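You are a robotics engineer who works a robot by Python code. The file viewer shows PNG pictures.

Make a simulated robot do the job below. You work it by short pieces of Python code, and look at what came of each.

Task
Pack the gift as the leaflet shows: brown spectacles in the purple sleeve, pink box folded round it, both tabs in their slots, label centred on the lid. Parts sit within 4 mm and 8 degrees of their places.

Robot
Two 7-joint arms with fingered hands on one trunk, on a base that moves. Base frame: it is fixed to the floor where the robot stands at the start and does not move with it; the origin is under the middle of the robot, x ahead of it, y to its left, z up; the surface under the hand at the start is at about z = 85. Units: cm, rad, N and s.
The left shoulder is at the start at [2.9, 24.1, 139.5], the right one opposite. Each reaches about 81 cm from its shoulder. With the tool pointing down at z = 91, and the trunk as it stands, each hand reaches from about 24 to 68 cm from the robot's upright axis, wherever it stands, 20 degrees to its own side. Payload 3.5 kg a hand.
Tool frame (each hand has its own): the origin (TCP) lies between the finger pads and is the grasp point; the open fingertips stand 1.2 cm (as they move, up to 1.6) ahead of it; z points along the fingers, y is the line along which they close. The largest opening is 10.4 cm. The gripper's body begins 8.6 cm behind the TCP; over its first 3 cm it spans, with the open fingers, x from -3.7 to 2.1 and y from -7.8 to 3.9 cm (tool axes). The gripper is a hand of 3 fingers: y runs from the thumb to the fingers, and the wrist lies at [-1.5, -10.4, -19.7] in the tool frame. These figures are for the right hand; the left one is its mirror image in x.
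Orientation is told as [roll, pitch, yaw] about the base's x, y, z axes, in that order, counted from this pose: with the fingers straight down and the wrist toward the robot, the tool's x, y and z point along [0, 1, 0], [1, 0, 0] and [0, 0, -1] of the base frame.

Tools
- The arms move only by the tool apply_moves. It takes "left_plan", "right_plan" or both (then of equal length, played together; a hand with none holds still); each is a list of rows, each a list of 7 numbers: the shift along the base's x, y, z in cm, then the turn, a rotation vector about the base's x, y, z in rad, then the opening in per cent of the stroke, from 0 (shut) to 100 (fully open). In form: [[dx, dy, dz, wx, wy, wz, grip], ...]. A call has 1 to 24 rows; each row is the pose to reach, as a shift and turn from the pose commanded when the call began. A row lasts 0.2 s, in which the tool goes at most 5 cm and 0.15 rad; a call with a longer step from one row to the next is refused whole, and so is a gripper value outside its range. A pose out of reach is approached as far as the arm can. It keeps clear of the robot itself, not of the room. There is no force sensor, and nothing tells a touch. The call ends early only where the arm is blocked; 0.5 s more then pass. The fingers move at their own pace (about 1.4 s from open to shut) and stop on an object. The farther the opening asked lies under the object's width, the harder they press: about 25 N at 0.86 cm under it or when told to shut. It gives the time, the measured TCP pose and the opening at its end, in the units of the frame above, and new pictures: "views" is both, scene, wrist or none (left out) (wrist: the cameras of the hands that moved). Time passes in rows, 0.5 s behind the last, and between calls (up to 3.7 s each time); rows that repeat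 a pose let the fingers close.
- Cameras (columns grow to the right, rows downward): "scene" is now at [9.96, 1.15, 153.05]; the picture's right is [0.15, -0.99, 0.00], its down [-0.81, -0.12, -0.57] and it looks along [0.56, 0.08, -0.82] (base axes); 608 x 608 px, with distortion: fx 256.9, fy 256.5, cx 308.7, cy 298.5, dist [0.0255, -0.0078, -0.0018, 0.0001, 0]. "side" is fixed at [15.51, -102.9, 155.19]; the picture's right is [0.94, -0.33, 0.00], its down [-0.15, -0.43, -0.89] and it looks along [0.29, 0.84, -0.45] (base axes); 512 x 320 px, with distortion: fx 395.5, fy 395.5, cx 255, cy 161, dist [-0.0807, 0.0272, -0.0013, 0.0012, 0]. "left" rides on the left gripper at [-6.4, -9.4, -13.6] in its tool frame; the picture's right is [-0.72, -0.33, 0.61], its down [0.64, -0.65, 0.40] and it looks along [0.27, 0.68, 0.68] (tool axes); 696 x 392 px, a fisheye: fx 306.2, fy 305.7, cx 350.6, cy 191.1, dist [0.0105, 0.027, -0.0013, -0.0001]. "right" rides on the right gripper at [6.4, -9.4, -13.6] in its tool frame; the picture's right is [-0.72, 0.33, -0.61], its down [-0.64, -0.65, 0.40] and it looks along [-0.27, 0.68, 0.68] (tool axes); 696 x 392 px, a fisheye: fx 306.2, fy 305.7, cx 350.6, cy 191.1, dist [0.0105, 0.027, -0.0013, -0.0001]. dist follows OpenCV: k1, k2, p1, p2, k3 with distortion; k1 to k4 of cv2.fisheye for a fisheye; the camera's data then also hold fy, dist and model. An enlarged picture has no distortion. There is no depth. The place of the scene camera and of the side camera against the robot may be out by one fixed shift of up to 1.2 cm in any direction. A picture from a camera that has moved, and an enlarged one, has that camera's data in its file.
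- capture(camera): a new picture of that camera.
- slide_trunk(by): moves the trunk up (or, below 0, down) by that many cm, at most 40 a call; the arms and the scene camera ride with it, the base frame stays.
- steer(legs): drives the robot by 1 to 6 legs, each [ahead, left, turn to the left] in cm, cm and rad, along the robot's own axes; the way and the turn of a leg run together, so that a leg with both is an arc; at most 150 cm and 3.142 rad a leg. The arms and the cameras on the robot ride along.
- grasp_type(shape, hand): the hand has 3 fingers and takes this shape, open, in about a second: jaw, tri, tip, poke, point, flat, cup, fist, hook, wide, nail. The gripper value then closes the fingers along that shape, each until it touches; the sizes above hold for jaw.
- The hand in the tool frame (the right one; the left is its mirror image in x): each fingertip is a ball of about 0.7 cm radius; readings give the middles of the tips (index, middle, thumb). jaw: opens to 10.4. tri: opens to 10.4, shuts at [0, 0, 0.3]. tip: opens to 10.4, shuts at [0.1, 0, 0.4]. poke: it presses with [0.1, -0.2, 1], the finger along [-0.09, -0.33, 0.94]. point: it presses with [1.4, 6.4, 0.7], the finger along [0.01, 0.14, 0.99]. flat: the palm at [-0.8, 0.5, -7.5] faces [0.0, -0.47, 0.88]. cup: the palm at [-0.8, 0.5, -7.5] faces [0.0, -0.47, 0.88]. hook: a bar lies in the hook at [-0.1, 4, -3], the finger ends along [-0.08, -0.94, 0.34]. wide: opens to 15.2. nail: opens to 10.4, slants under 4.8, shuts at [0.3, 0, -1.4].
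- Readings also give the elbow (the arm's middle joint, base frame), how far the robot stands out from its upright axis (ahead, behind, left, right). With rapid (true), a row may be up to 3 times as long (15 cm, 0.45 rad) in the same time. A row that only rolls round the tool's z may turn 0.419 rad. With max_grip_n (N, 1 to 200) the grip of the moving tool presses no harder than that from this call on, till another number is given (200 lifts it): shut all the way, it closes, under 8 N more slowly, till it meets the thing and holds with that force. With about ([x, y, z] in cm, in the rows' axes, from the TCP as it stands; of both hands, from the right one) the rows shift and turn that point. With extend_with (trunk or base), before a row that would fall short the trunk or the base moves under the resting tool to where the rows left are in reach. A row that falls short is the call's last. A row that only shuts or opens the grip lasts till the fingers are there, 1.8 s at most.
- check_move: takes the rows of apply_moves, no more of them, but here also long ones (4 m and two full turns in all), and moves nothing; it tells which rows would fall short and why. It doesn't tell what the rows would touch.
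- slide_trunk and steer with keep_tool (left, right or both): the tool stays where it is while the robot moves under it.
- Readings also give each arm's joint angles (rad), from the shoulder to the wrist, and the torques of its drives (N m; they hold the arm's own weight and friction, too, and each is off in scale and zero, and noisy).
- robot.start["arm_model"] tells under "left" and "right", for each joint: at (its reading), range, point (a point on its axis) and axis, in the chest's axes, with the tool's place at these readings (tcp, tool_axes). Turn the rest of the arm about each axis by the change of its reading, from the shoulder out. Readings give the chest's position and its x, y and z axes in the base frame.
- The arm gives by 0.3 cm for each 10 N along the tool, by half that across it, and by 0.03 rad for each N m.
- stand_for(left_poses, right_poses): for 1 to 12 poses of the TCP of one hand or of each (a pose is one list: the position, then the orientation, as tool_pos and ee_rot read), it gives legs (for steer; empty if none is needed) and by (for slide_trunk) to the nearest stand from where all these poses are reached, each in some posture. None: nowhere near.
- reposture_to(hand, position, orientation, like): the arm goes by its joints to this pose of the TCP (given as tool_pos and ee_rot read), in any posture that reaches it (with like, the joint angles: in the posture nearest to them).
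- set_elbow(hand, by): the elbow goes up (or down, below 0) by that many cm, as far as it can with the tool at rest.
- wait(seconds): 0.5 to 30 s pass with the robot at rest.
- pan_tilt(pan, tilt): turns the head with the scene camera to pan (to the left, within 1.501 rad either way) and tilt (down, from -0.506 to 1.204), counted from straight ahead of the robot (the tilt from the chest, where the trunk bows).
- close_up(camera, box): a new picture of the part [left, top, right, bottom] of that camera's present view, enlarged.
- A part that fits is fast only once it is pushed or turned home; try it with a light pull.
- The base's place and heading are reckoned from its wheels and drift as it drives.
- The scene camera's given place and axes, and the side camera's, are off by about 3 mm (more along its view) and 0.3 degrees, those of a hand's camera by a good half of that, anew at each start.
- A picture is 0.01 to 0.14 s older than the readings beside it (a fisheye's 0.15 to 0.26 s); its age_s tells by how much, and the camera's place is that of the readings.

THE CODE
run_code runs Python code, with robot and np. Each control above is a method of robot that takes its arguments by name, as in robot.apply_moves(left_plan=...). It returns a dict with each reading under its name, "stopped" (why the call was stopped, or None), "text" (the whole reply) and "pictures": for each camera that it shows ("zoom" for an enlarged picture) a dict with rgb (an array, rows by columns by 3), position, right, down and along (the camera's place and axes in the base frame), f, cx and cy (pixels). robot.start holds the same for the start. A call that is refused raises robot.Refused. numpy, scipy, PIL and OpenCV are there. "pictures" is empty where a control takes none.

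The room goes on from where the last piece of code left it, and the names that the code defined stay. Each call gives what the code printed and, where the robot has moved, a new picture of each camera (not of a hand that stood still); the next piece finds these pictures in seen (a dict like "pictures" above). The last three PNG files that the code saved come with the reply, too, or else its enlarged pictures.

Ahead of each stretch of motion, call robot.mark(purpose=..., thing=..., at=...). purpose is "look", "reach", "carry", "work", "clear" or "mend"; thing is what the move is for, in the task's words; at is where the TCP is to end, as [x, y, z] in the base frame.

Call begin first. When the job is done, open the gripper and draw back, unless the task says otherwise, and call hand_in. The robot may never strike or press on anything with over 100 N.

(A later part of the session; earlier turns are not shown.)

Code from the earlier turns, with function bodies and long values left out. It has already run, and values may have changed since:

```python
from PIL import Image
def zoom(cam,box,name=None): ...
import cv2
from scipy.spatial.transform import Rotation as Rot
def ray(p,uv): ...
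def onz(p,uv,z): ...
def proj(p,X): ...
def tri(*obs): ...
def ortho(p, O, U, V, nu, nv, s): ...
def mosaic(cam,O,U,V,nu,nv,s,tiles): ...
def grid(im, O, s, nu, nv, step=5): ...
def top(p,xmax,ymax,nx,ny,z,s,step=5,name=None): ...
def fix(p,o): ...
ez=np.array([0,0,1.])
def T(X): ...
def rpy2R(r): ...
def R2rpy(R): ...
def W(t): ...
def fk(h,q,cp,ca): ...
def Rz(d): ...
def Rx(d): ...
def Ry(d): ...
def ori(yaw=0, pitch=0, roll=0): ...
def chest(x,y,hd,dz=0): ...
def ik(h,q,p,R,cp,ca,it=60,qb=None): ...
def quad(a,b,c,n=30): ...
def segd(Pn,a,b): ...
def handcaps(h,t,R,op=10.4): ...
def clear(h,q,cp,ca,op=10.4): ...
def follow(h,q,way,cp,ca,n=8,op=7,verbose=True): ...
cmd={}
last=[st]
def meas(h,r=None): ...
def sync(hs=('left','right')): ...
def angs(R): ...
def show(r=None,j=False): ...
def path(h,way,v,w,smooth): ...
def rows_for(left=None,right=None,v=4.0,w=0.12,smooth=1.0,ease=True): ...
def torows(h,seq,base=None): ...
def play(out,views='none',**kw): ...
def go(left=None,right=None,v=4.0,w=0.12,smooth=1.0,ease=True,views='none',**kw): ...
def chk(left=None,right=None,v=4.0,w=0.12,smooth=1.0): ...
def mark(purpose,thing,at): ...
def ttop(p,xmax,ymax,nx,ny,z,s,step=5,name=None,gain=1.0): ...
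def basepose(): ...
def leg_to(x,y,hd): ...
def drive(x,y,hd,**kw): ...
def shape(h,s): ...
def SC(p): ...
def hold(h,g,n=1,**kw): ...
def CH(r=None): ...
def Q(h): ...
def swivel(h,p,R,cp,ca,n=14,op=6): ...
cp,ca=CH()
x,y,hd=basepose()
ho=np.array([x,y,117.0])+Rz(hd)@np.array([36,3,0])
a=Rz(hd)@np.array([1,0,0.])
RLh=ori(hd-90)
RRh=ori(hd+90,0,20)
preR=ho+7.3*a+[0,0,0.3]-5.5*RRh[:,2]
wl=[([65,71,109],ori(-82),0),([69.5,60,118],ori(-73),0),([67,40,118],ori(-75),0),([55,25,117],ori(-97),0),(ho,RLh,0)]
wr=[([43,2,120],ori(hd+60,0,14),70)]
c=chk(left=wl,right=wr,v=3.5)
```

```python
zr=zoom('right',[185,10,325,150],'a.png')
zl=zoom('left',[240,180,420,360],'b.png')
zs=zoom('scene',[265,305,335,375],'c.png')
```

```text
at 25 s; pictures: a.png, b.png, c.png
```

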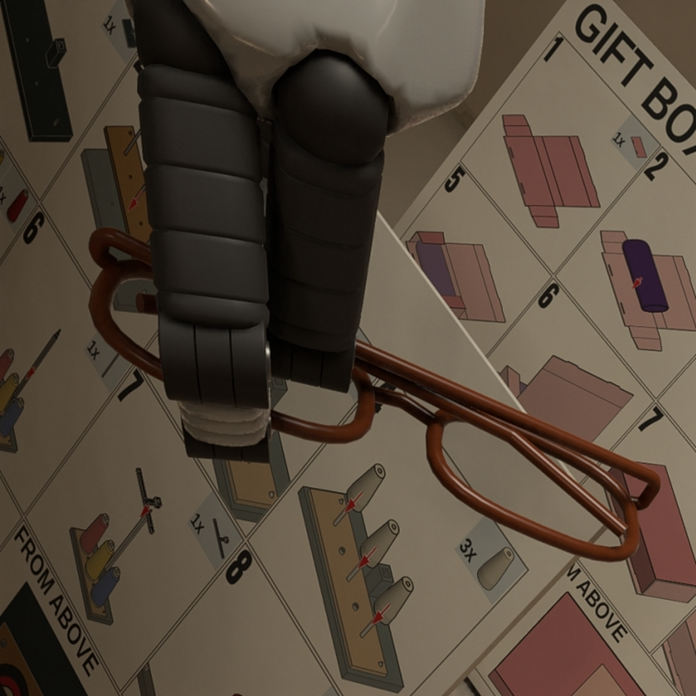

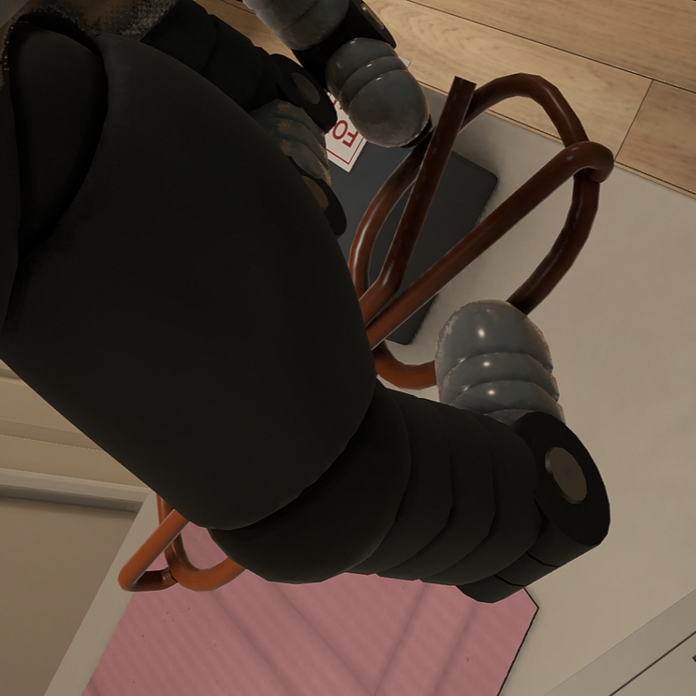

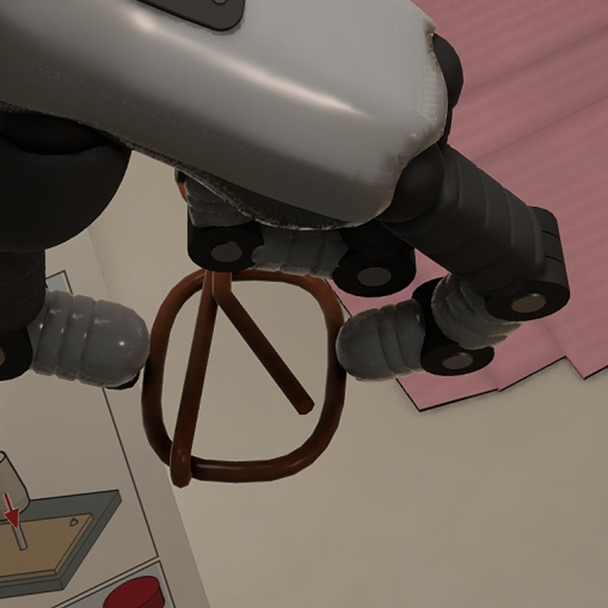

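```python
pt={}
for n,a_,b_ in [('farH',(652,480),(129,580)),('nearH',(102,240),(590,155)),('tip',(140,302),(465,80)),('farA',(632,510),(172,575)),('nearA',(108,270),(592,178))]:
    X,e=tri((zr,a_),(zl,b_)); pt[n]=T(X); print(n,T(X),e)
pL_,RL_=meas('left')
for n in pt: print(n,RL_.T@(pt[n]-pL_))
ax=pt['farH']-pt['nearH']; print(np.linalg.norm(ax)); ax/=np.linalg.norm(ax); print(ax,np.degrees(np.arcsin(ax[2])),np.degrees(np.arctan2(ax[1],ax[0])))
# rim curve samples
rimR_far=[(436,420),(434,450),(452,485),(490,513),(540,537),(590,551),(622,553),(634,535),(628,505),(610,480),(560,453),(500,425),(460,413)]
rimR_near=[(103,275),(98,305),(115,340),(150,366),(290,425),(340,434),(362,420),(367,392)]
rimL_near=[(480,98),(520,83),(555,105),(575,140),(588,200),(565,250),(525,298),(425,376),(392,371),(360,270),(367,230),(395,188)]
rimL_far=[(165,510),(168,545),(180,575),(205,580),(232,565)]
from scipy.optimize import least_squares
def rimpts(sg,par,n=200):
    c,A_,B_,wrap,ex=par; t=np.linspace(0,2*np.pi,n)
    u=A_*np.sign(np.cos(t))*abs(np.cos(t))**ex; v=B_*np.sign(np.sin(t))*abs(np.sin(t))**ex
    return np.stack([sg*(c+u),v,wrap*(c+u)**2],1)
def dcurve(p,X,uv):
    q=proj(p,W(X)); uv=np.array(uv,float); out=[]
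    for u in uv:
        d=q[1:]-q[:-1]; t=np.clip(((u-q[:-1])*d).sum(1)/((d*d).sum(1)+1e-9),0,1); out.append(np.linalg.norm(q[:-1]+t[:,None]*d-u,axis=1).min())
    return np.array(out)
yv=np.cross(ez,ax); yv/=np.linalg.norm(yv); Rs0=np.stack([ax,yv,np.cross(ax,yv)],1); c0=(pt['farH']+pt['nearH'])/2-0.9*yv-[0,0,1.0]
def res(v):
    Rm=Rot.from_rotvec(v[3:6]).as_matrix()@Rs0; c=c0+v[:3]; par=v[6:]
    F=rimpts(1,par)@Rm.T+c; N=rimpts(-1,par)@Rm.T+c
    return np.r_[dcurve(zr,F,rimR_far),dcurve(zr,N,rimR_near),dcurve(zl,N,rimL_near),dcurve(zl,F,rimL_far),(par-[3.4,2.6,1.8,0.01,0.7])*[10,10,20,100,20]]
s=least_squares(res,[0,0,0,0,0,0,3.4,2.6,1.8,0.01,0.7],loss='soft_l1'); print(s.x,s.x[9],np.abs(s.fun).mean())
Rsp=Rot.from_rotvec(s.x[3:6]).as_matrix()@Rs0; csp=c0+s.x[:3]; spar=s.x[6:]
print(csp,Rsp); 
for n in pt: print(n,Rsp.T@(pt[n]-csp))
for p,nm in((zr,'a.png'),(zl,'b.png')):
    im=p['rgb'].copy()
    for sg in(1,-1): cv2.polylines(im,[proj(p,W(rimpts(sg,spar)@Rsp.T+csp)).astype(np.int32)],False,(0,255,0),1)
    for tp in last[0]['left_fingertips']: cv2.circle(im,tuple(proj(p,W(pL_+RL_@np.array(tp)))[0].astype(int)),4,(0,255,255),-1)
    Image.fromarray(im).save(nm)
```

```text
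farH [ 53.07  17.17 116.61] [0.01 0.01]
nearH [ 42.25  23.75 118.41] [0.09 0.09]
tip [ 41.97  21.22 118.85] [0.07 0.07]
farA [ 52.88  17.18 115.63] [0.04 0.04]
nearA [ 42.41  23.58 117.85] [0.02 0.02]
farH [ 9.85 -0.91  0.48]
nearH [-2.81 -1.19 -1.34]
tip [-1.79  1.14 -1.77]
farA [ 9.67 -0.82  1.47]
nearA [-2.6  -1.13 -0.78]
12.794549296759541
[ 0.85 -0.51 -0.14] -8.095957365262702 -31.299534764639056
[-0.14 -0.07  0.35  0.    0.04  0.    3.52  2.7   1.78  0.    0.67] 0.0008950858771918573 1.2518111751706644
[ 47.06  19.62 116.87] [[ 0.84  0.52  0.16]
 [-0.51  0.86 -0.08]
 [-0.18 -0.02  0.98]]
farH [6.36 1.02 0.89]
nearH [-6.43  1.01  0.44]
tip [-5.44 -1.3   1.02]
farA [ 6.36  0.95 -0.11]
nearA [-6.12  0.96 -0.08]
at 25 s; pictures: a.png, b.png
```

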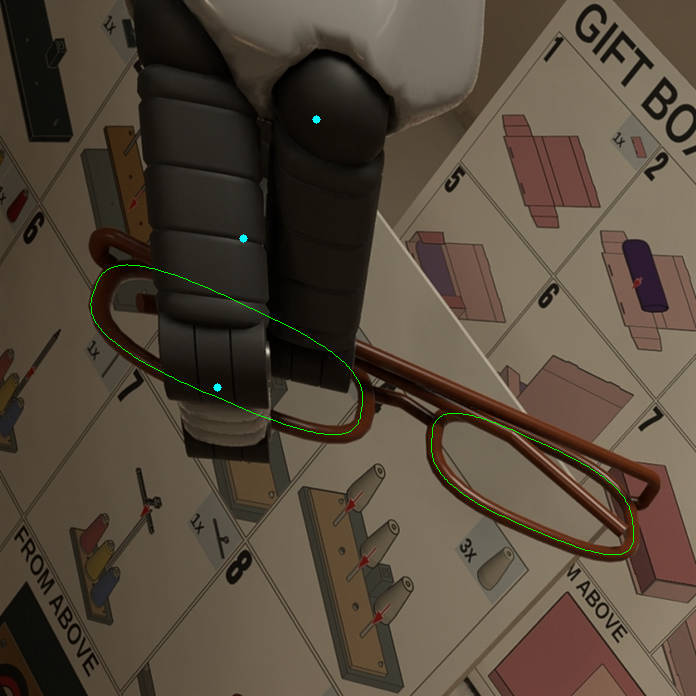

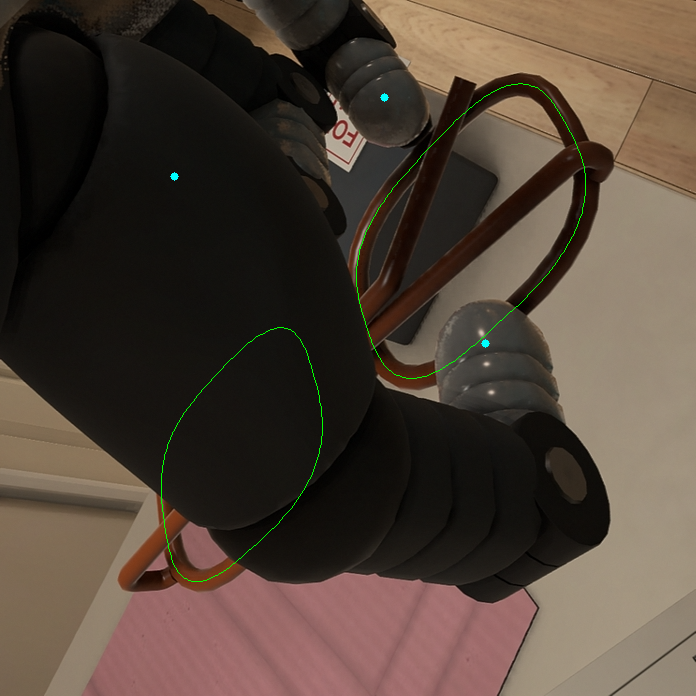

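```python
def graspR(csp,Rsp):
    R=Rsp@ori(90,0,20); return csp+Rsp@np.array([3.6,0,0])-R@np.array([0,0,0.3]),R
gp,gR=graspR(csp,Rsp); print(gp,angs(gR))
pre=gp-3.6*gR[:,2]
wr=[(gp-6*gR[:,2]+[-2,-5,0],Rz(-8)@gR,64),(pre,gR,60)]
c=chk(right=wr+[(gp,gR,60)],v=3.5)
cp,ca=CH(); follow('right',Q('right'),[(w[0],w[1]) for w in wr]+[(gp,gR)],cp,ca)
if 'every row is in reach' in c['text']:
    mark('reach','brown spectacles',gp)
    r=go(right=wr,v=3.0,max_grip_n=8); show(j=True)
    zr2=zoom('right',[225,130,425,330],'a.png'); zl2=zoom('left',[240,180,420,360],'b.png')
```

```text
[ 50.21  17.7  116.49] [58.78 -0.99 30.1 ]
9 rows: every row is in reach
right fingertips at the last pose, as now bent (base frame): [[54.5, 13.4, 116.4], [55.6, 12.4, 115.5], [49.2, 6.2, 116.3]]
   right [ 50.83  11.21 121.68] [ 1.21  0.05 -0.58  0.89  1.43 -1.82 -0.53] err 0.00 elb [ 26.49   0.27 130.44] clr 10.1 ('ftip', 'cone')
   right [ 51.79  16.81 119.61] [ 1.25 -0.08 -0.69  0.74  1.45 -1.78 -0.64] err 0.00 elb [ 28.57   3.96 131.32] clr 6.8 ('ftip', 'cone')
   right [ 50.21  17.7  116.49] [ 1.13 -0.04 -0.71  0.9   1.44 -1.75 -0.59] err 0.00 elb [ 27.     3.26 127.93] clr 4.7 ('ftip', 'cone')
t 27.6 stopped None base [11.4  37.05] -30.2 chest z 139.58
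  left [ 44.15  21.36 117.06] [-119.97    0.23    0.11] w 3.47 err [ 0.14 -0.15  0.06] 0.007 elb [ 51.03  54.04 122.77]
  right [ 51.49  16.88 119.65] [58.85 -1.2  30.02] w 6.23 err [-0.29  0.08  0.04] 0.004 elb [ 28.57   2.88 132.23]
t 27.6 stopped None base [11.4  37.05] -30.2 chest z 139.58
  left [ 44.15  21.36 117.06] [-119.97    0.23    0.11] w 3.47 err [ 0.14 -0.15  0.06] 0.007 elb [ 51.03  54.04 122.77]
     q [ 0.91  0.44 -0.82  1.99  1.32 -1.52 -0.34] tq [10.97  0.43  5.16  2.36  0.25  0.62  0.  ] tips [[-0.21, 2.56, -1.38], [0.94, -0.3, -5.67], [-0.23, -2.66, -1.5]]
  right [ 51.49  16.88 119.65] [58.85 -1.2  30.02] w 6.23 err [-0.29  0.08  0.04] 0.004 elb [ 28.57   2.88 132.23]
     q [ 1.28 -0.03 -0.85  0.77  1.62 -1.72 -0.62] tq [14.64 -0.78  3.67  3.42  0.53  0.17  0.01] tips [[0.61, 3.74, 0.44], [-1.1, 3.87, 0.36], [0.0, -3.86, 0.28]]
at 28 s; pictures: scene, right, side, a.png, b.png
```

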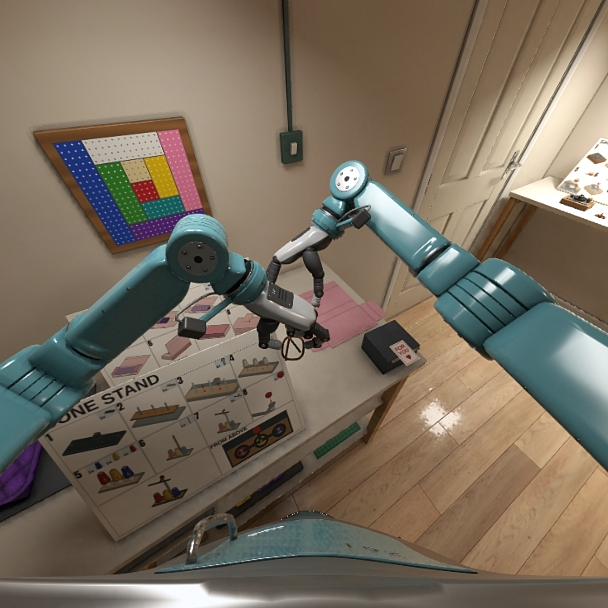

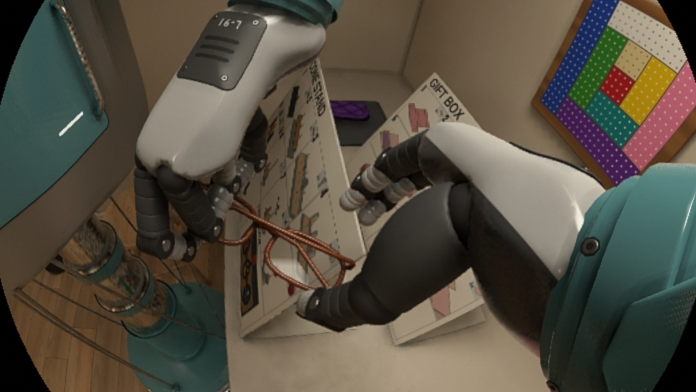

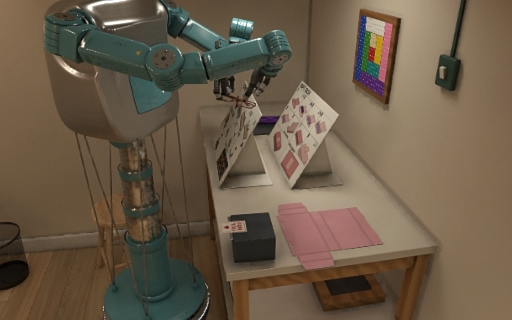

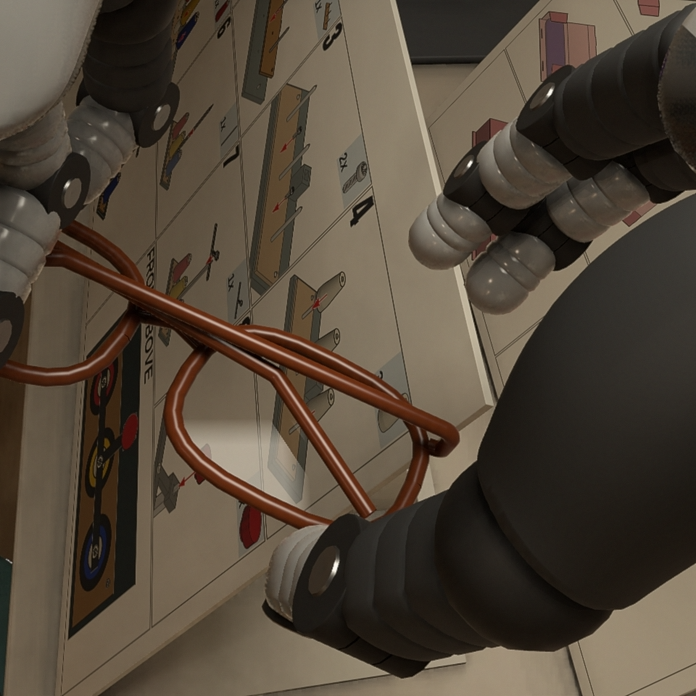

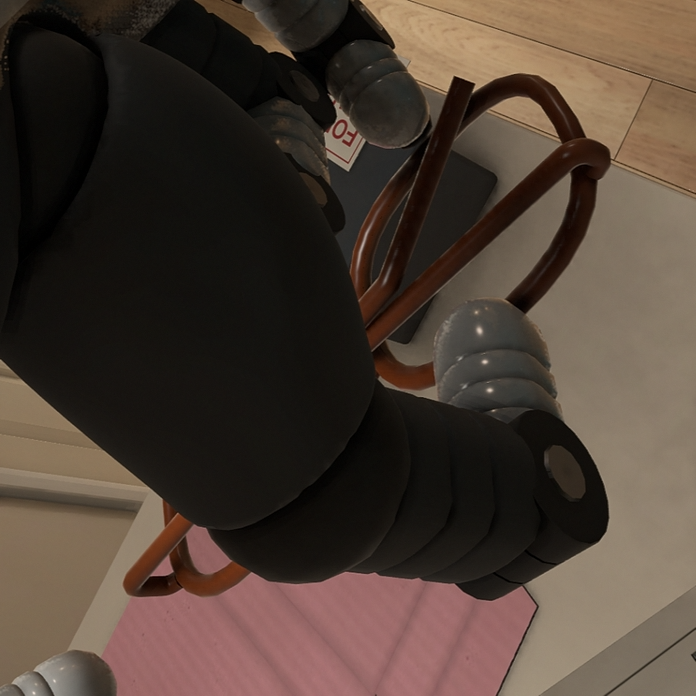

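```python
spar=np.array([3.52,2.7,1.78,0.0,0.67])
def fitspec(c0,R0_,obs,prior=0.5):
    def res(v):
        Rm=Rot.from_rotvec(v[3:6]).as_matrix()@R0_; c=c0+v[:3]
        return np.concatenate([dcurve(p,rimpts(sg,spar)@Rm.T+c,uv) for p,sg,uv in obs]+[v*prior*np.array([1,1,1,5,5,5])])
    s=least_squares(res,np.zeros(6)+1e-3,loss='soft_l1'); print('fit',s.x,np.abs(s.fun).mean())
    return c0+s.x[:3],Rot.from_rotvec(s.x[3:6]).as_matrix()@R0_
csp2,Rsp2=fitspec(csp,Rsp,[(zr2,1,[(200,355),(176,395),(178,435),(205,470),(260,502),(305,520),(405,500),(420,460),(418,435),(385,392),(330,355),(275,333)]),
  (zr2,-1,[(10,370),(50,378),(90,368),(125,330),(130,272),(100,242)]),
  (zl2,-1,[(480,98),(520,83),(555,105),(573,138),(586,198),(563,248),(523,296),(423,376),(391,371),(360,270),(367,230),(395,188)]),(zl2,1,[(170,512),(173,548),(186,580),(210,587),(238,571)])])
gp,gR=graspR(csp2,Rsp2); gp=gp+[0,0,-0.08]; print(gp,angs(gR))
r=go(right=[(gp+[0.12,0,0],gR,56)],v=1.5); 
print('true target err',meas('right')[0]-gp)
zr3=zoom('right',[225,130,425,330],'a.png')
```

```text
fit [0.04 0.28 0.26 0.04 0.   0.01] 1.6477737356000504
[ 50.26  18.02 116.58] [59.12  1.01 31.5 ]
t 28.7 stopped None base [11.4  37.05] -30.2 chest z 139.58
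  left [ 44.15  21.36 117.05] [-119.97    0.29    0.11] w 3.47 err [ 0.14 -0.15  0.05] 0.007 elb [ 51.03  54.04 122.77]
  right [ 50.34  18.   116.62] [58.85  1.15 31.34] w 5.93 err [-0.04 -0.02  0.04] 0.006 elb [ 26.94   2.18 128.8 ]
true target err [ 0.08 -0.02  0.04]
at 29 s; pictures: scene, right, side, a.png
```

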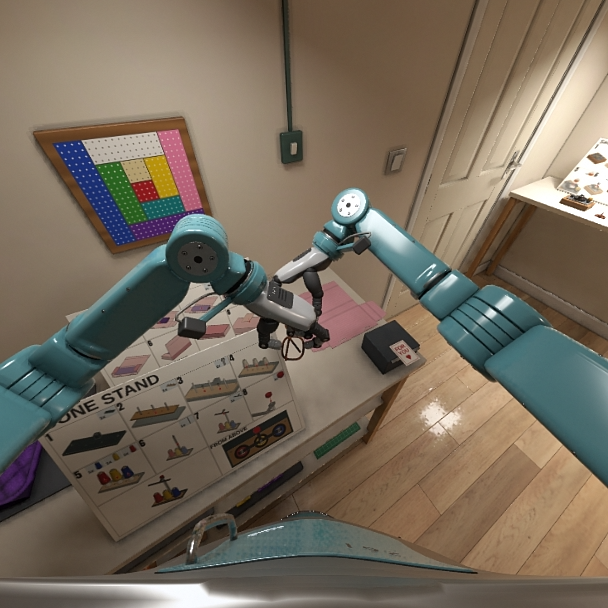

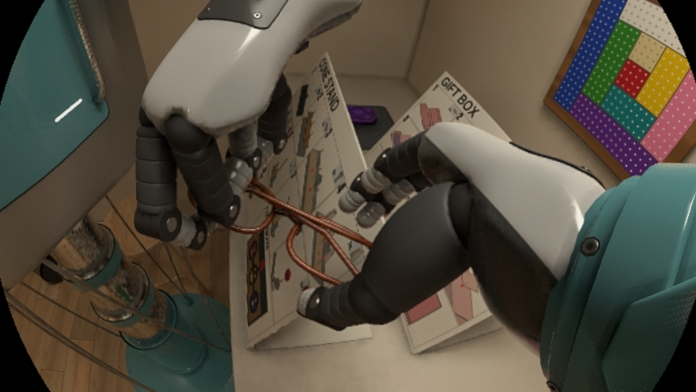

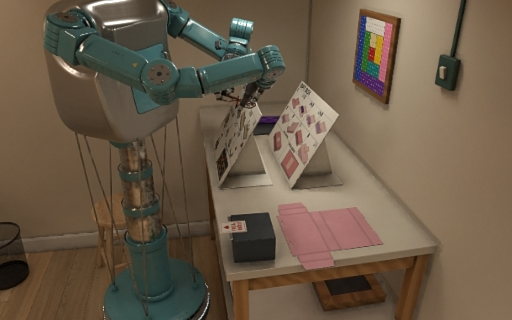

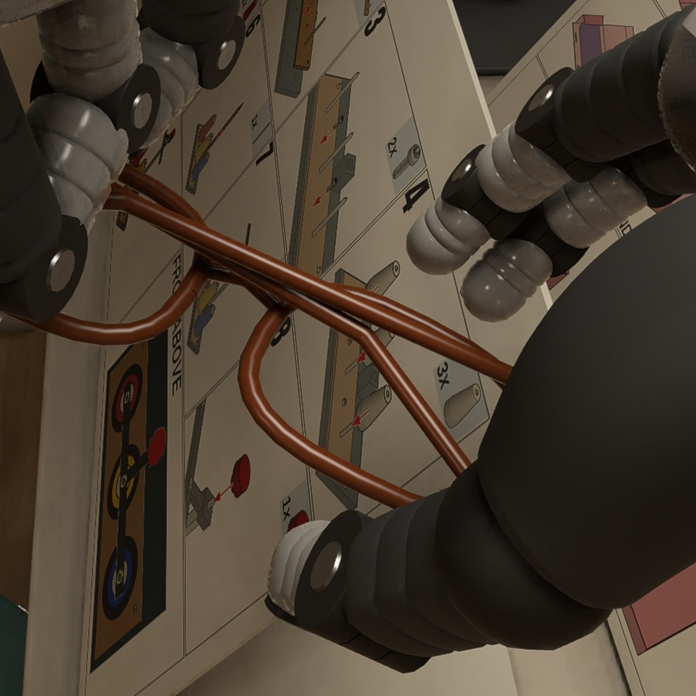

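```python
obs3=[(zr3,1,[(275,315),(252,350),(250,390),(275,430),(330,464),(400,496),(480,357),(430,320),(380,300)]),(zr3,-1,[(30,315),(90,333),(140,330),(180,295),(195,215),(160,192)])]
c3,R3=fitspec(csp2,Rsp2,obs3)
pR,RR=meas('right')
def rel(c,Rm,h='right'):
    p,R=meas(h)
    for tp in last[0][h+'_fingertips']: print('   tip in spectacle frame',Rm.T@(p+R@np.array(tp)-c))
rel(c3,R3); print('first');rel(csp,Rsp); print('second');rel(csp2,Rsp2)
im=zr3['rgb'].copy()
for sg in(1,-1): cv2.polylines(im,[proj(zr3,W(rimpts(sg,spar)@R3.T+c3)).astype(np.int32)],False,(0,255,0),1)
for tp in last[0]['right_fingertips']:
    X=W(pR+RR@np.array(tp)); u=proj(zr3,X)[0]; cv2.circle(im,tuple(u.astype(int)),int(0.7*zr3['f']/((X-zr3['position'])@zr3['along'])),(0,255,255),1)
Image.fromarray(im).save('a.png')
zoom('side',[215,80,275,118],'b.png');
```

```text
fit [ 0.07  0.18 -0.33  0.01 -0.04 -0.  ] 1.0809820665601717
   tip in spectacle frame [3.08 3.42 0.14]
   tip in spectacle frame [ 4.65  3.45 -0.4 ]
   tip in spectacle frame [ 3.69 -3.83  0.27]
first
   tip in spectacle frame [2.89 3.89 0.29]
   tip in spectacle frame [ 4.46  3.98 -0.25]
   tip in spectacle frame [ 3.61 -3.33 -0.06]
second
   tip in spectacle frame [3.09 3.6  0.01]
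   tip in spectacle frame [ 4.68  3.66 -0.49]
   tip in spectacle frame [ 3.73 -3.64 -0.09]
at 29 s; pictures: a.png, b.png
```

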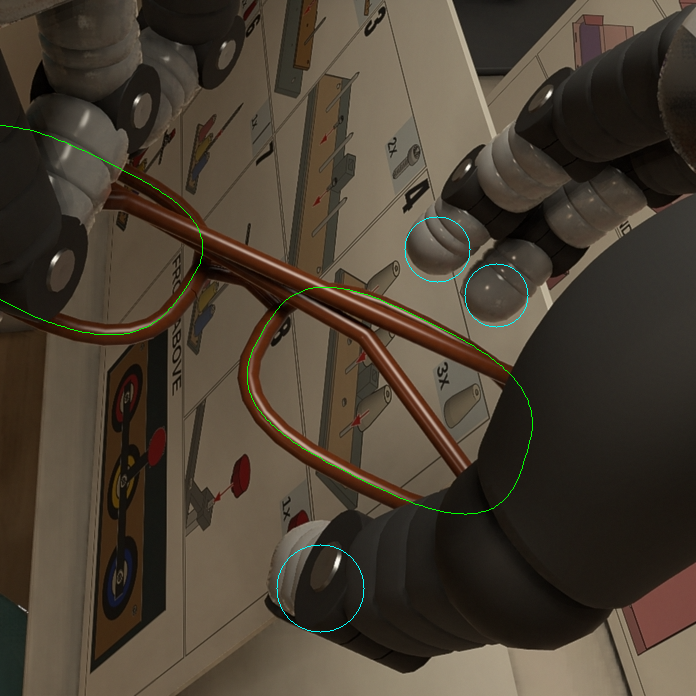

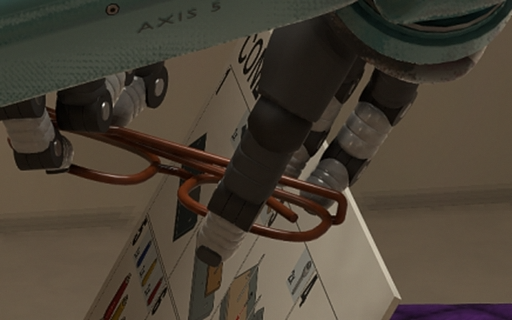

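```python
p,R=cmd['right']; p=p+Rsp2@np.array([0,0,-0.18])
r=play({'right':[(p,R,50),(p,R,0),(p,R,0),(p,R,0)]},max_grip_n=8); show(j=True)
zr4=zoom('right',[225,130,425,330],'a.png'); zoom('side',[215,80,275,118],'b.png');
```

```text
t 30.8 stopped None base [11.4  37.05] -30.2 chest z 139.58
  left [ 44.15  21.35 117.06] [-119.86    0.29    0.11] w 3.53 err [ 0.14 -0.16  0.06] 0.009 elb [ 51.03  54.04 122.77]
     q [ 0.9   0.44 -0.82  1.99  1.32 -1.52 -0.34] tq [11.08  0.42  5.06  2.74  0.29  0.61  0.02] tips [[-0.31, 2.46, -1.39], [0.94, -0.3, -5.67], [-0.23, -2.66, -1.5]]
  right [ 50.19  18.   116.39] [58.79  1.03 31.28] w 3.29 err [-0.16 -0.03 -0.01] 0.007 elb [ 26.95   2.13 128.76]
     q [ 1.16  0.01 -0.84  0.89  1.61 -1.67 -0.61] tq [14.21 -1.07  3.65  3.42  0.61  0.17 -0.03] tips [[0.63, 2.43, 0.41], [-1.1, 2.01, 0.32], [-0.01, -2.58, 0.32]]
at 31 s; pictures: scene, right, side, a.png, b.png
```

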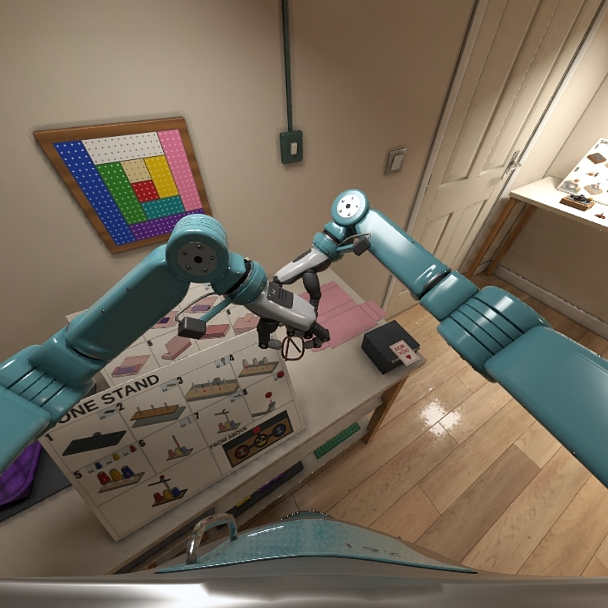

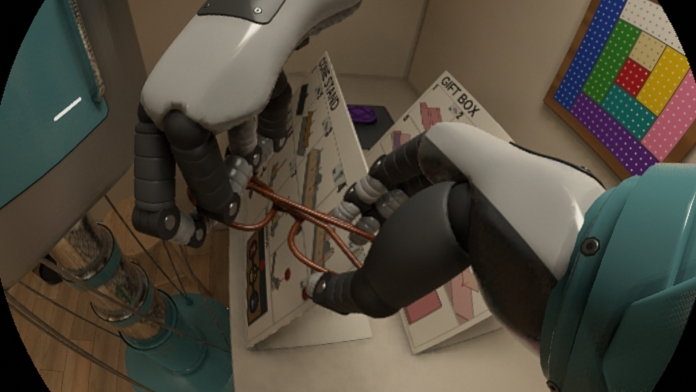

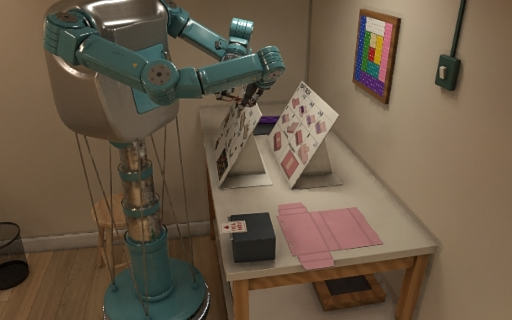

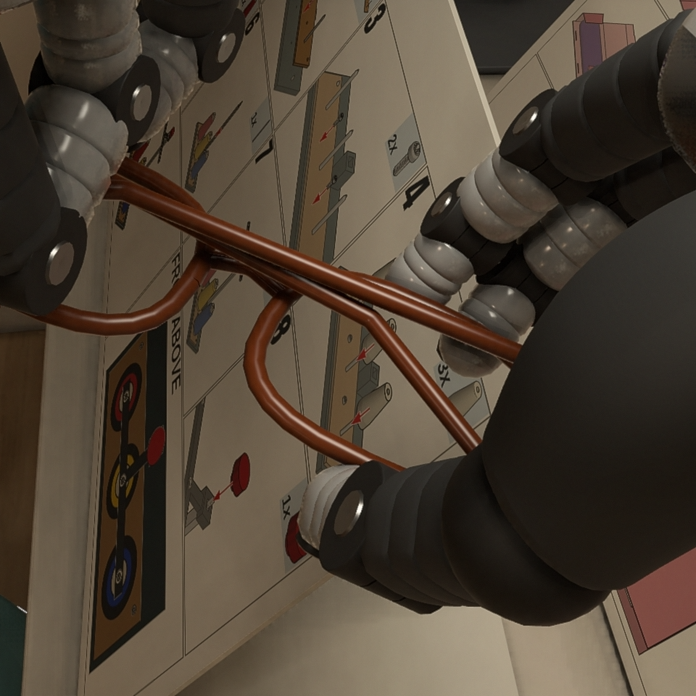

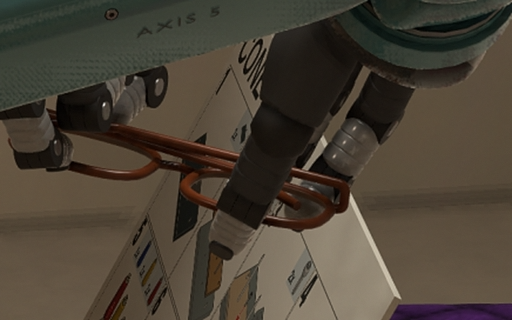

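```python
p,R=cmd['left']
mark('clear','brown spectacles',p+[-1,1,5])
seq=[(p,R,58),(p+[0,0,0.6],R,60),(p+[-0.3,0.2,2.0],R,62),(p+[-0.9,0.7,3.6],R,64),(p+[-1.3,1.6,4.6],R,66)]
r=play({'left':seq}); show(j=True)
zr5=zoom('right',[170,130,400,330],'a.png'); zoom('side',[215,80,275,118],'b.png');
```

```text
t 33.3 stopped None base [11.4  37.05] -30.2 chest z 139.58
  left [ 42.75  22.92 121.52] [-119.97    0.23    0.23] w 6.9 err [ 0.04 -0.19 -0.08] 0.007 elb [ 52.54  54.21 124.89]
     q [ 0.98  0.45 -0.77  2.08  1.4  -1.6  -0.22] tq [11.76  0.52  5.2   2.01  0.25  0.52  0.06] tips [[0.01, 4.08, 0.23], [0.87, -0.32, -4.8], [0.05, -4.21, 0.11]]
  right [ 50.19  18.   116.38] [58.85  1.15 31.23] w 0.0 err [-0.16 -0.03 -0.02] 0.007 elb [ 27.     2.21 128.49]
     q [ 1.16  0.01 -0.84  0.89  1.61 -1.67 -0.61] tq [14.61 -1.35  3.55  3.41  0.62  0.12  0.01] tips [[0.61, 0.41, 0.35], [-1.09, 0.21, 0.32], [-0.01, -0.58, 0.22]]
at 33 s; pictures: scene, right, left, side, a.png, b.png
```

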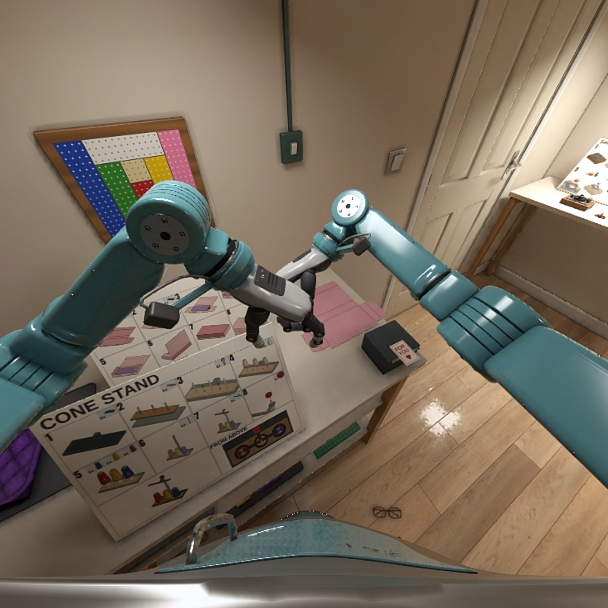

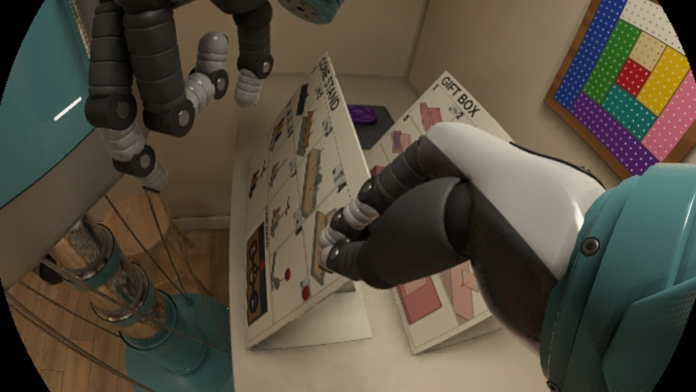

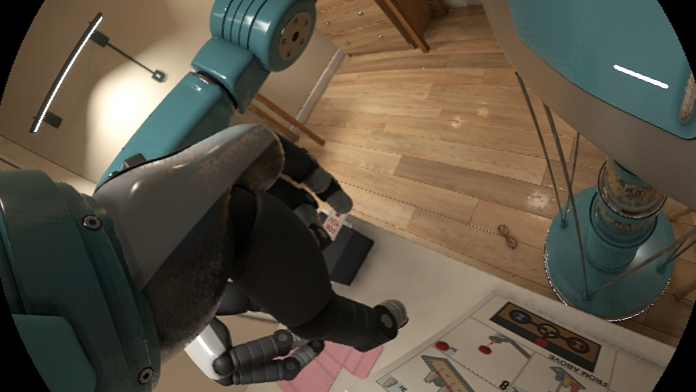

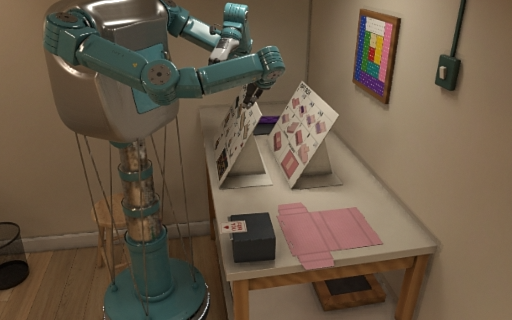

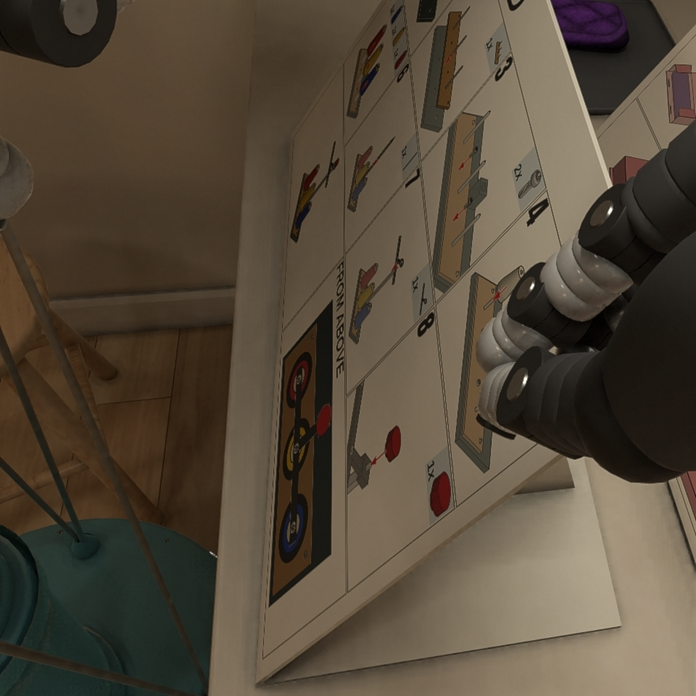

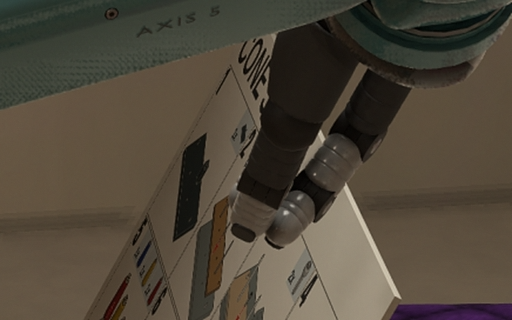

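```python
zf=zoom('scene',[362,488,412,538],'a.png'); zf2=zoom('left',[482,212,532,262],'b.png')
X=onz(SC(seen['scene']),(387,512),0.5); X2=onz(seen['left'],(507,237),0.5); print(T(X),T(X2))
for z in (0,2,5,10,15,20):
    for pitch in (0,-0.3,-0.5):
        s=robot.stand_for(right_poses=[[X2[0],X2[1],z,0,pitch,np.radians(-39)]]); print(z,pitch,s['text'].replace('\n',' '))
```

```text
[14.04 -6.42  0.5 ] [14.4  -6.62  0.5 ]
0 0 legs: None by: None
0 -0.3 legs: None by: None
0 -0.5 legs: None by: None
2 0 legs: None by: None
2 -0.3 legs: None by: None
2 -0.5 legs: None by: None
5 0 legs: None by: None
5 -0.3 legs: None by: None
5 -0.5 legs: None by: None
10 0 legs: None by: None
10 -0.3 legs: None by: None
10 -0.5 legs: None by: None
15 0 legs: None by: None
15 -0.3 legs: None by: None
15 -0.5 legs: None by: None
20 0 legs: None by: None
20 -0.3 legs: None by: None
20 -0.5 legs: None by: None
at 33 s; pictures: scene, side, a.png, b.png
```

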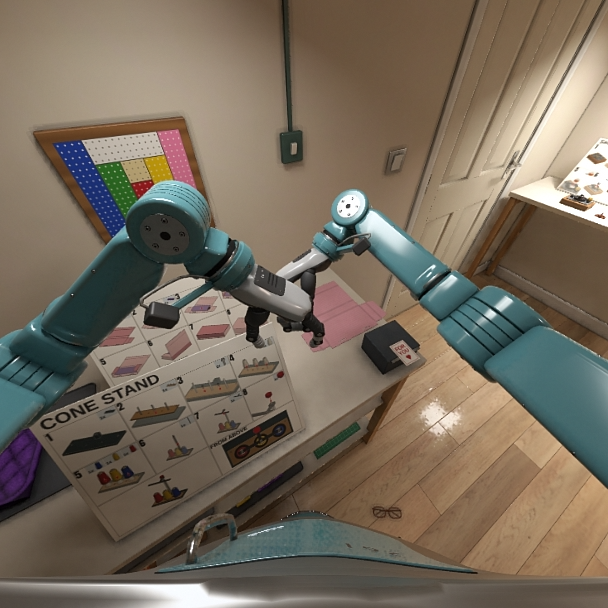

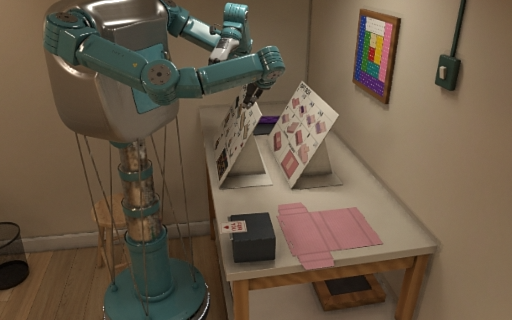

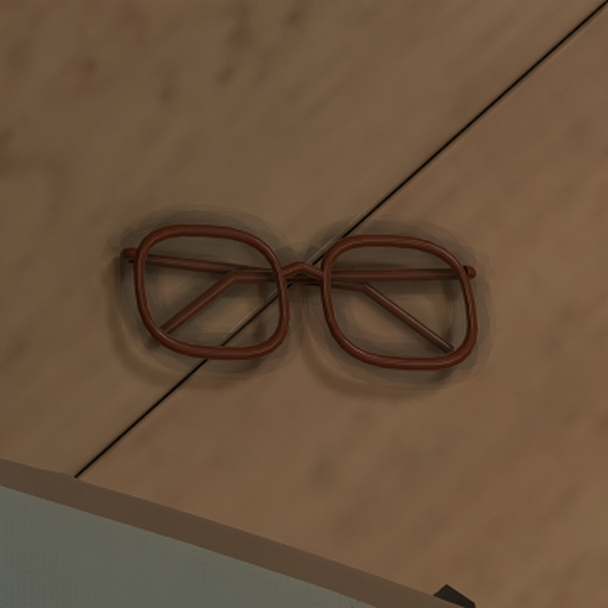

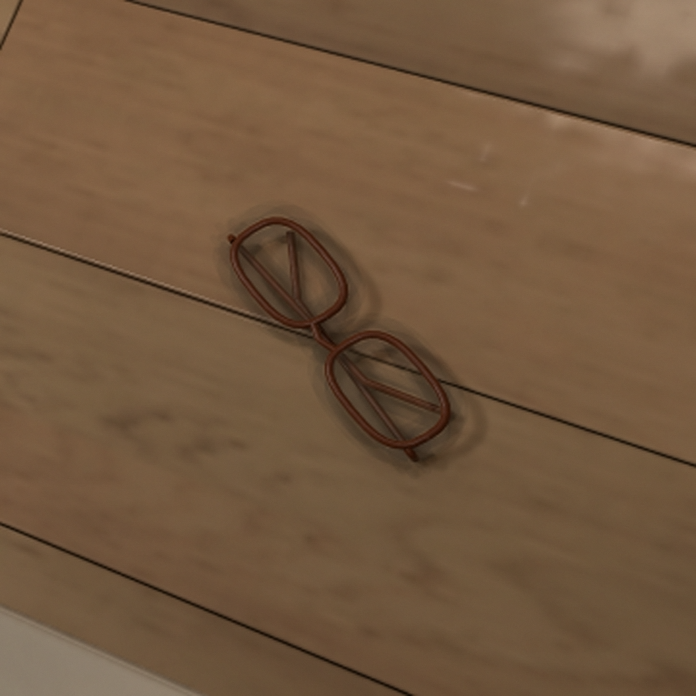

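```python
for pitch in (0,0.25,0.5,0.7,0.9):
    for z in (0.5,4,8,12,16,20,25,30,35):
        s=robot.stand_for(right_poses=[[X2[0],X2[1],z,0,pitch,np.radians(-39)]])
        if s['legs'] is not None: print(pitch,z,s['text'].replace('\n',' ')); break
    else: print(pitch,'none')
```

```text
0 25 legs: [[0.0, -7.5, 0.0]] by: -40.0
0.25 25 legs: [[0.0, -7.5, 0.0]] by: -40.0
0.5 25 legs: [[7.5, -15.0, 0.0]] by: -40.0
0.7 25 legs: [[7.5, -15.0, 0.0]] by: -40.0
0.9 25 legs: [[7.5, -15.0, 0.0]] by: -40.0
at 33 s; pictures: scene, side
```

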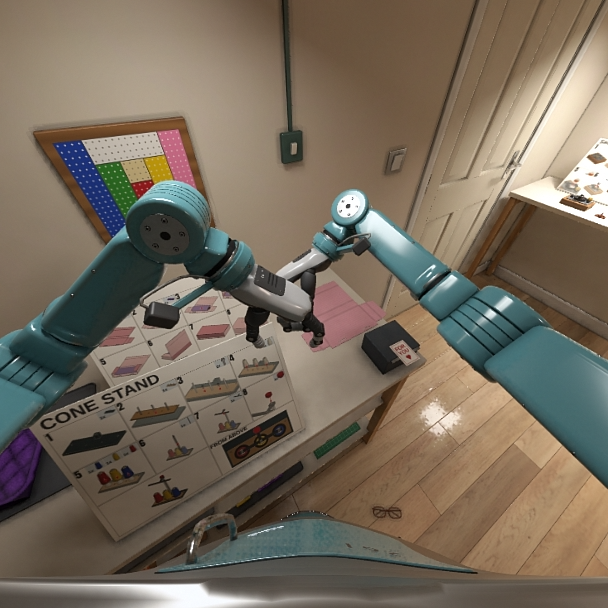

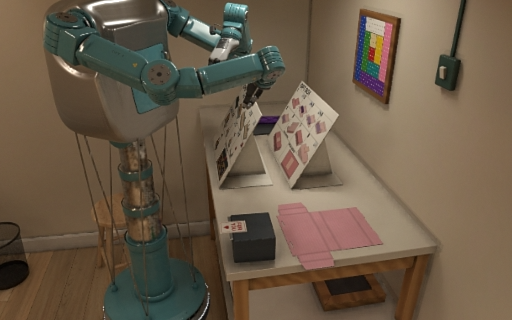

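```python
sync(); x,y,hd=basepose()
def chk1(h,p,R,g=50):
    r=robot.check_move(**{h+'_plan':torows(h,[(np.array(p,float),R,g)])}); return r['text'].split('\n')[0]
for rel_ in ([5,-32],[20,-28],[35,-25]):
    for z in (0.5,6,11,14,18):
        p=np.array([x,y,z])+Rz(hd)@np.array(rel_+[0])
        print(rel_,z,chk1('right',p,ori(hd,-25,0)))
```

```text
[5, -32] 0.5 right hand would fall short: row 1 (row 1: the arm is stretched; short by 76.9 cm and 0.96 rad; no clear posture reaches the last pose from here; with extend_with the robot looks for a place from which the rows are in reach)
[5, -32] 6 right hand would fall short: row 1 (row 1: the arm is stretched; short by 70.3 cm and 0.89 rad; no clear posture reaches the last pose from here; with extend_with the robot looks for a place from which the rows are in reach)
[5, -32] 11 right hand would fall short: row 1 (row 1: the arm is stretched; short by 63.9 cm and 0.855 rad; no clear posture reaches the last pose from here; with extend_with the robot looks for a place from which the rows are in reach)
[5, -32] 14 right hand would fall short: row 1 (row 1: the arm is stretched; short by 60.2 cm and 0.82 rad; no clear posture reaches the last pose from here; with extend_with the robot looks for a place from which the rows are in reach)
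[5, -32] 18 right hand would fall short: row 1 (row 1: the arm is stretched; short by 55.0 cm and 0.768 rad; the last pose is in reach with the trunk moved by -45.0 cm; with extend_with the robot looks for a place from which the rows are in reach)
[20, -28] 0.5 right hand would fall short: row 1 (row 1: the arm is stretched; short by 81.5 cm and 1.047 rad; no clear posture reaches the last pose from here; with extend_with the robot looks for a place from which the rows are in reach)
[20, -28] 6 right hand would fall short: row 1 (row 1: the arm is stretched; short by 74.6 cm and 0.995 rad; no clear posture reaches the last pose from here; with extend_with the robot looks for a place from which the rows are in reach)
[20, -28] 11 right hand would fall short: row 1 (row 1: the arm is stretched; short by 68.3 cm and 0.96 rad; no clear posture reaches the last pose from here; with extend_with the robot looks for a place from which the rows are in reach)
[20, -28] 14 right hand would fall short: row 1 (row 1: the arm is stretched; short by 64.7 cm and 0.925 rad; the last pose is in reach with the trunk moved by -45.0 cm; with extend_with the robot looks for a place from which the rows are in reach)
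[20, -28] 18 right hand would fall short: row 1 (row 1: the arm is stretched; short by 59.6 cm and 0.89 rad; the last pose is in reach with the trunk moved by -45.0 cm; with extend_with the robot looks for a place from which the rows are in reach)
[35, -25] 0.5 right hand would fall short: row 1 (row 1: the arm is stretched; short by 88.7 cm and 1.169 rad; no clear posture reaches the last pose from here; with extend_with the robot looks for a place from which the rows are in reach)
[35, -25] 6 right hand would fall short: row 1 (row 1: the arm is stretched; short by 82.0 cm and 1.134 rad; no clear posture reaches the last pose from here; with extend_with the robot looks for a place from which the rows are in reach)
[35, -25] 11 right hand would fall short: row 1 (row 1: the arm is stretched; short by 76.1 cm and 1.082 rad; no clear posture reaches the last pose from here; with extend_with the robot looks for a place from which the rows are in reach)
[35, -25] 14 right hand would fall short: row 1 (row 1: the arm is stretched; short by 72.4 cm and 1.065 rad; no clear posture reaches the last pose from here; with extend_with the robot looks for a place from which the rows are in reach)
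[35, -25] 18 right hand would fall short: row 1 (row 1: the arm is stretched; short by 67.4 cm and 1.03 rad; the last pose is in reach with the trunk moved by -45.0 cm; with extend_with the robot looks for a place from which the rows are in reach)
at 33 s; pictures: scene, side
```

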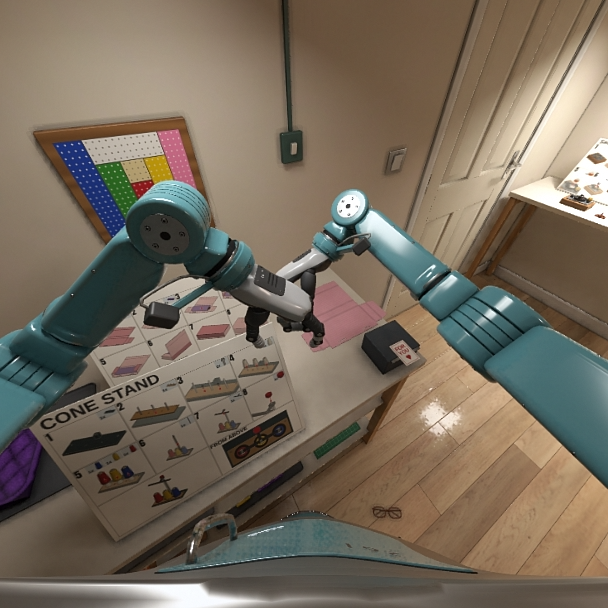

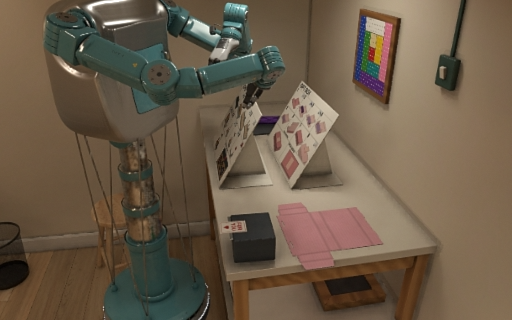

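```python
zoom('scene',[130,400,400,608],'a.png')
zoom('scene',[0,400,90,530],'b.png')
zoom('right',[340,95,400,140],'c.png');
```

```text
at 33 s; pictures: a.png, b.png, c.png
```

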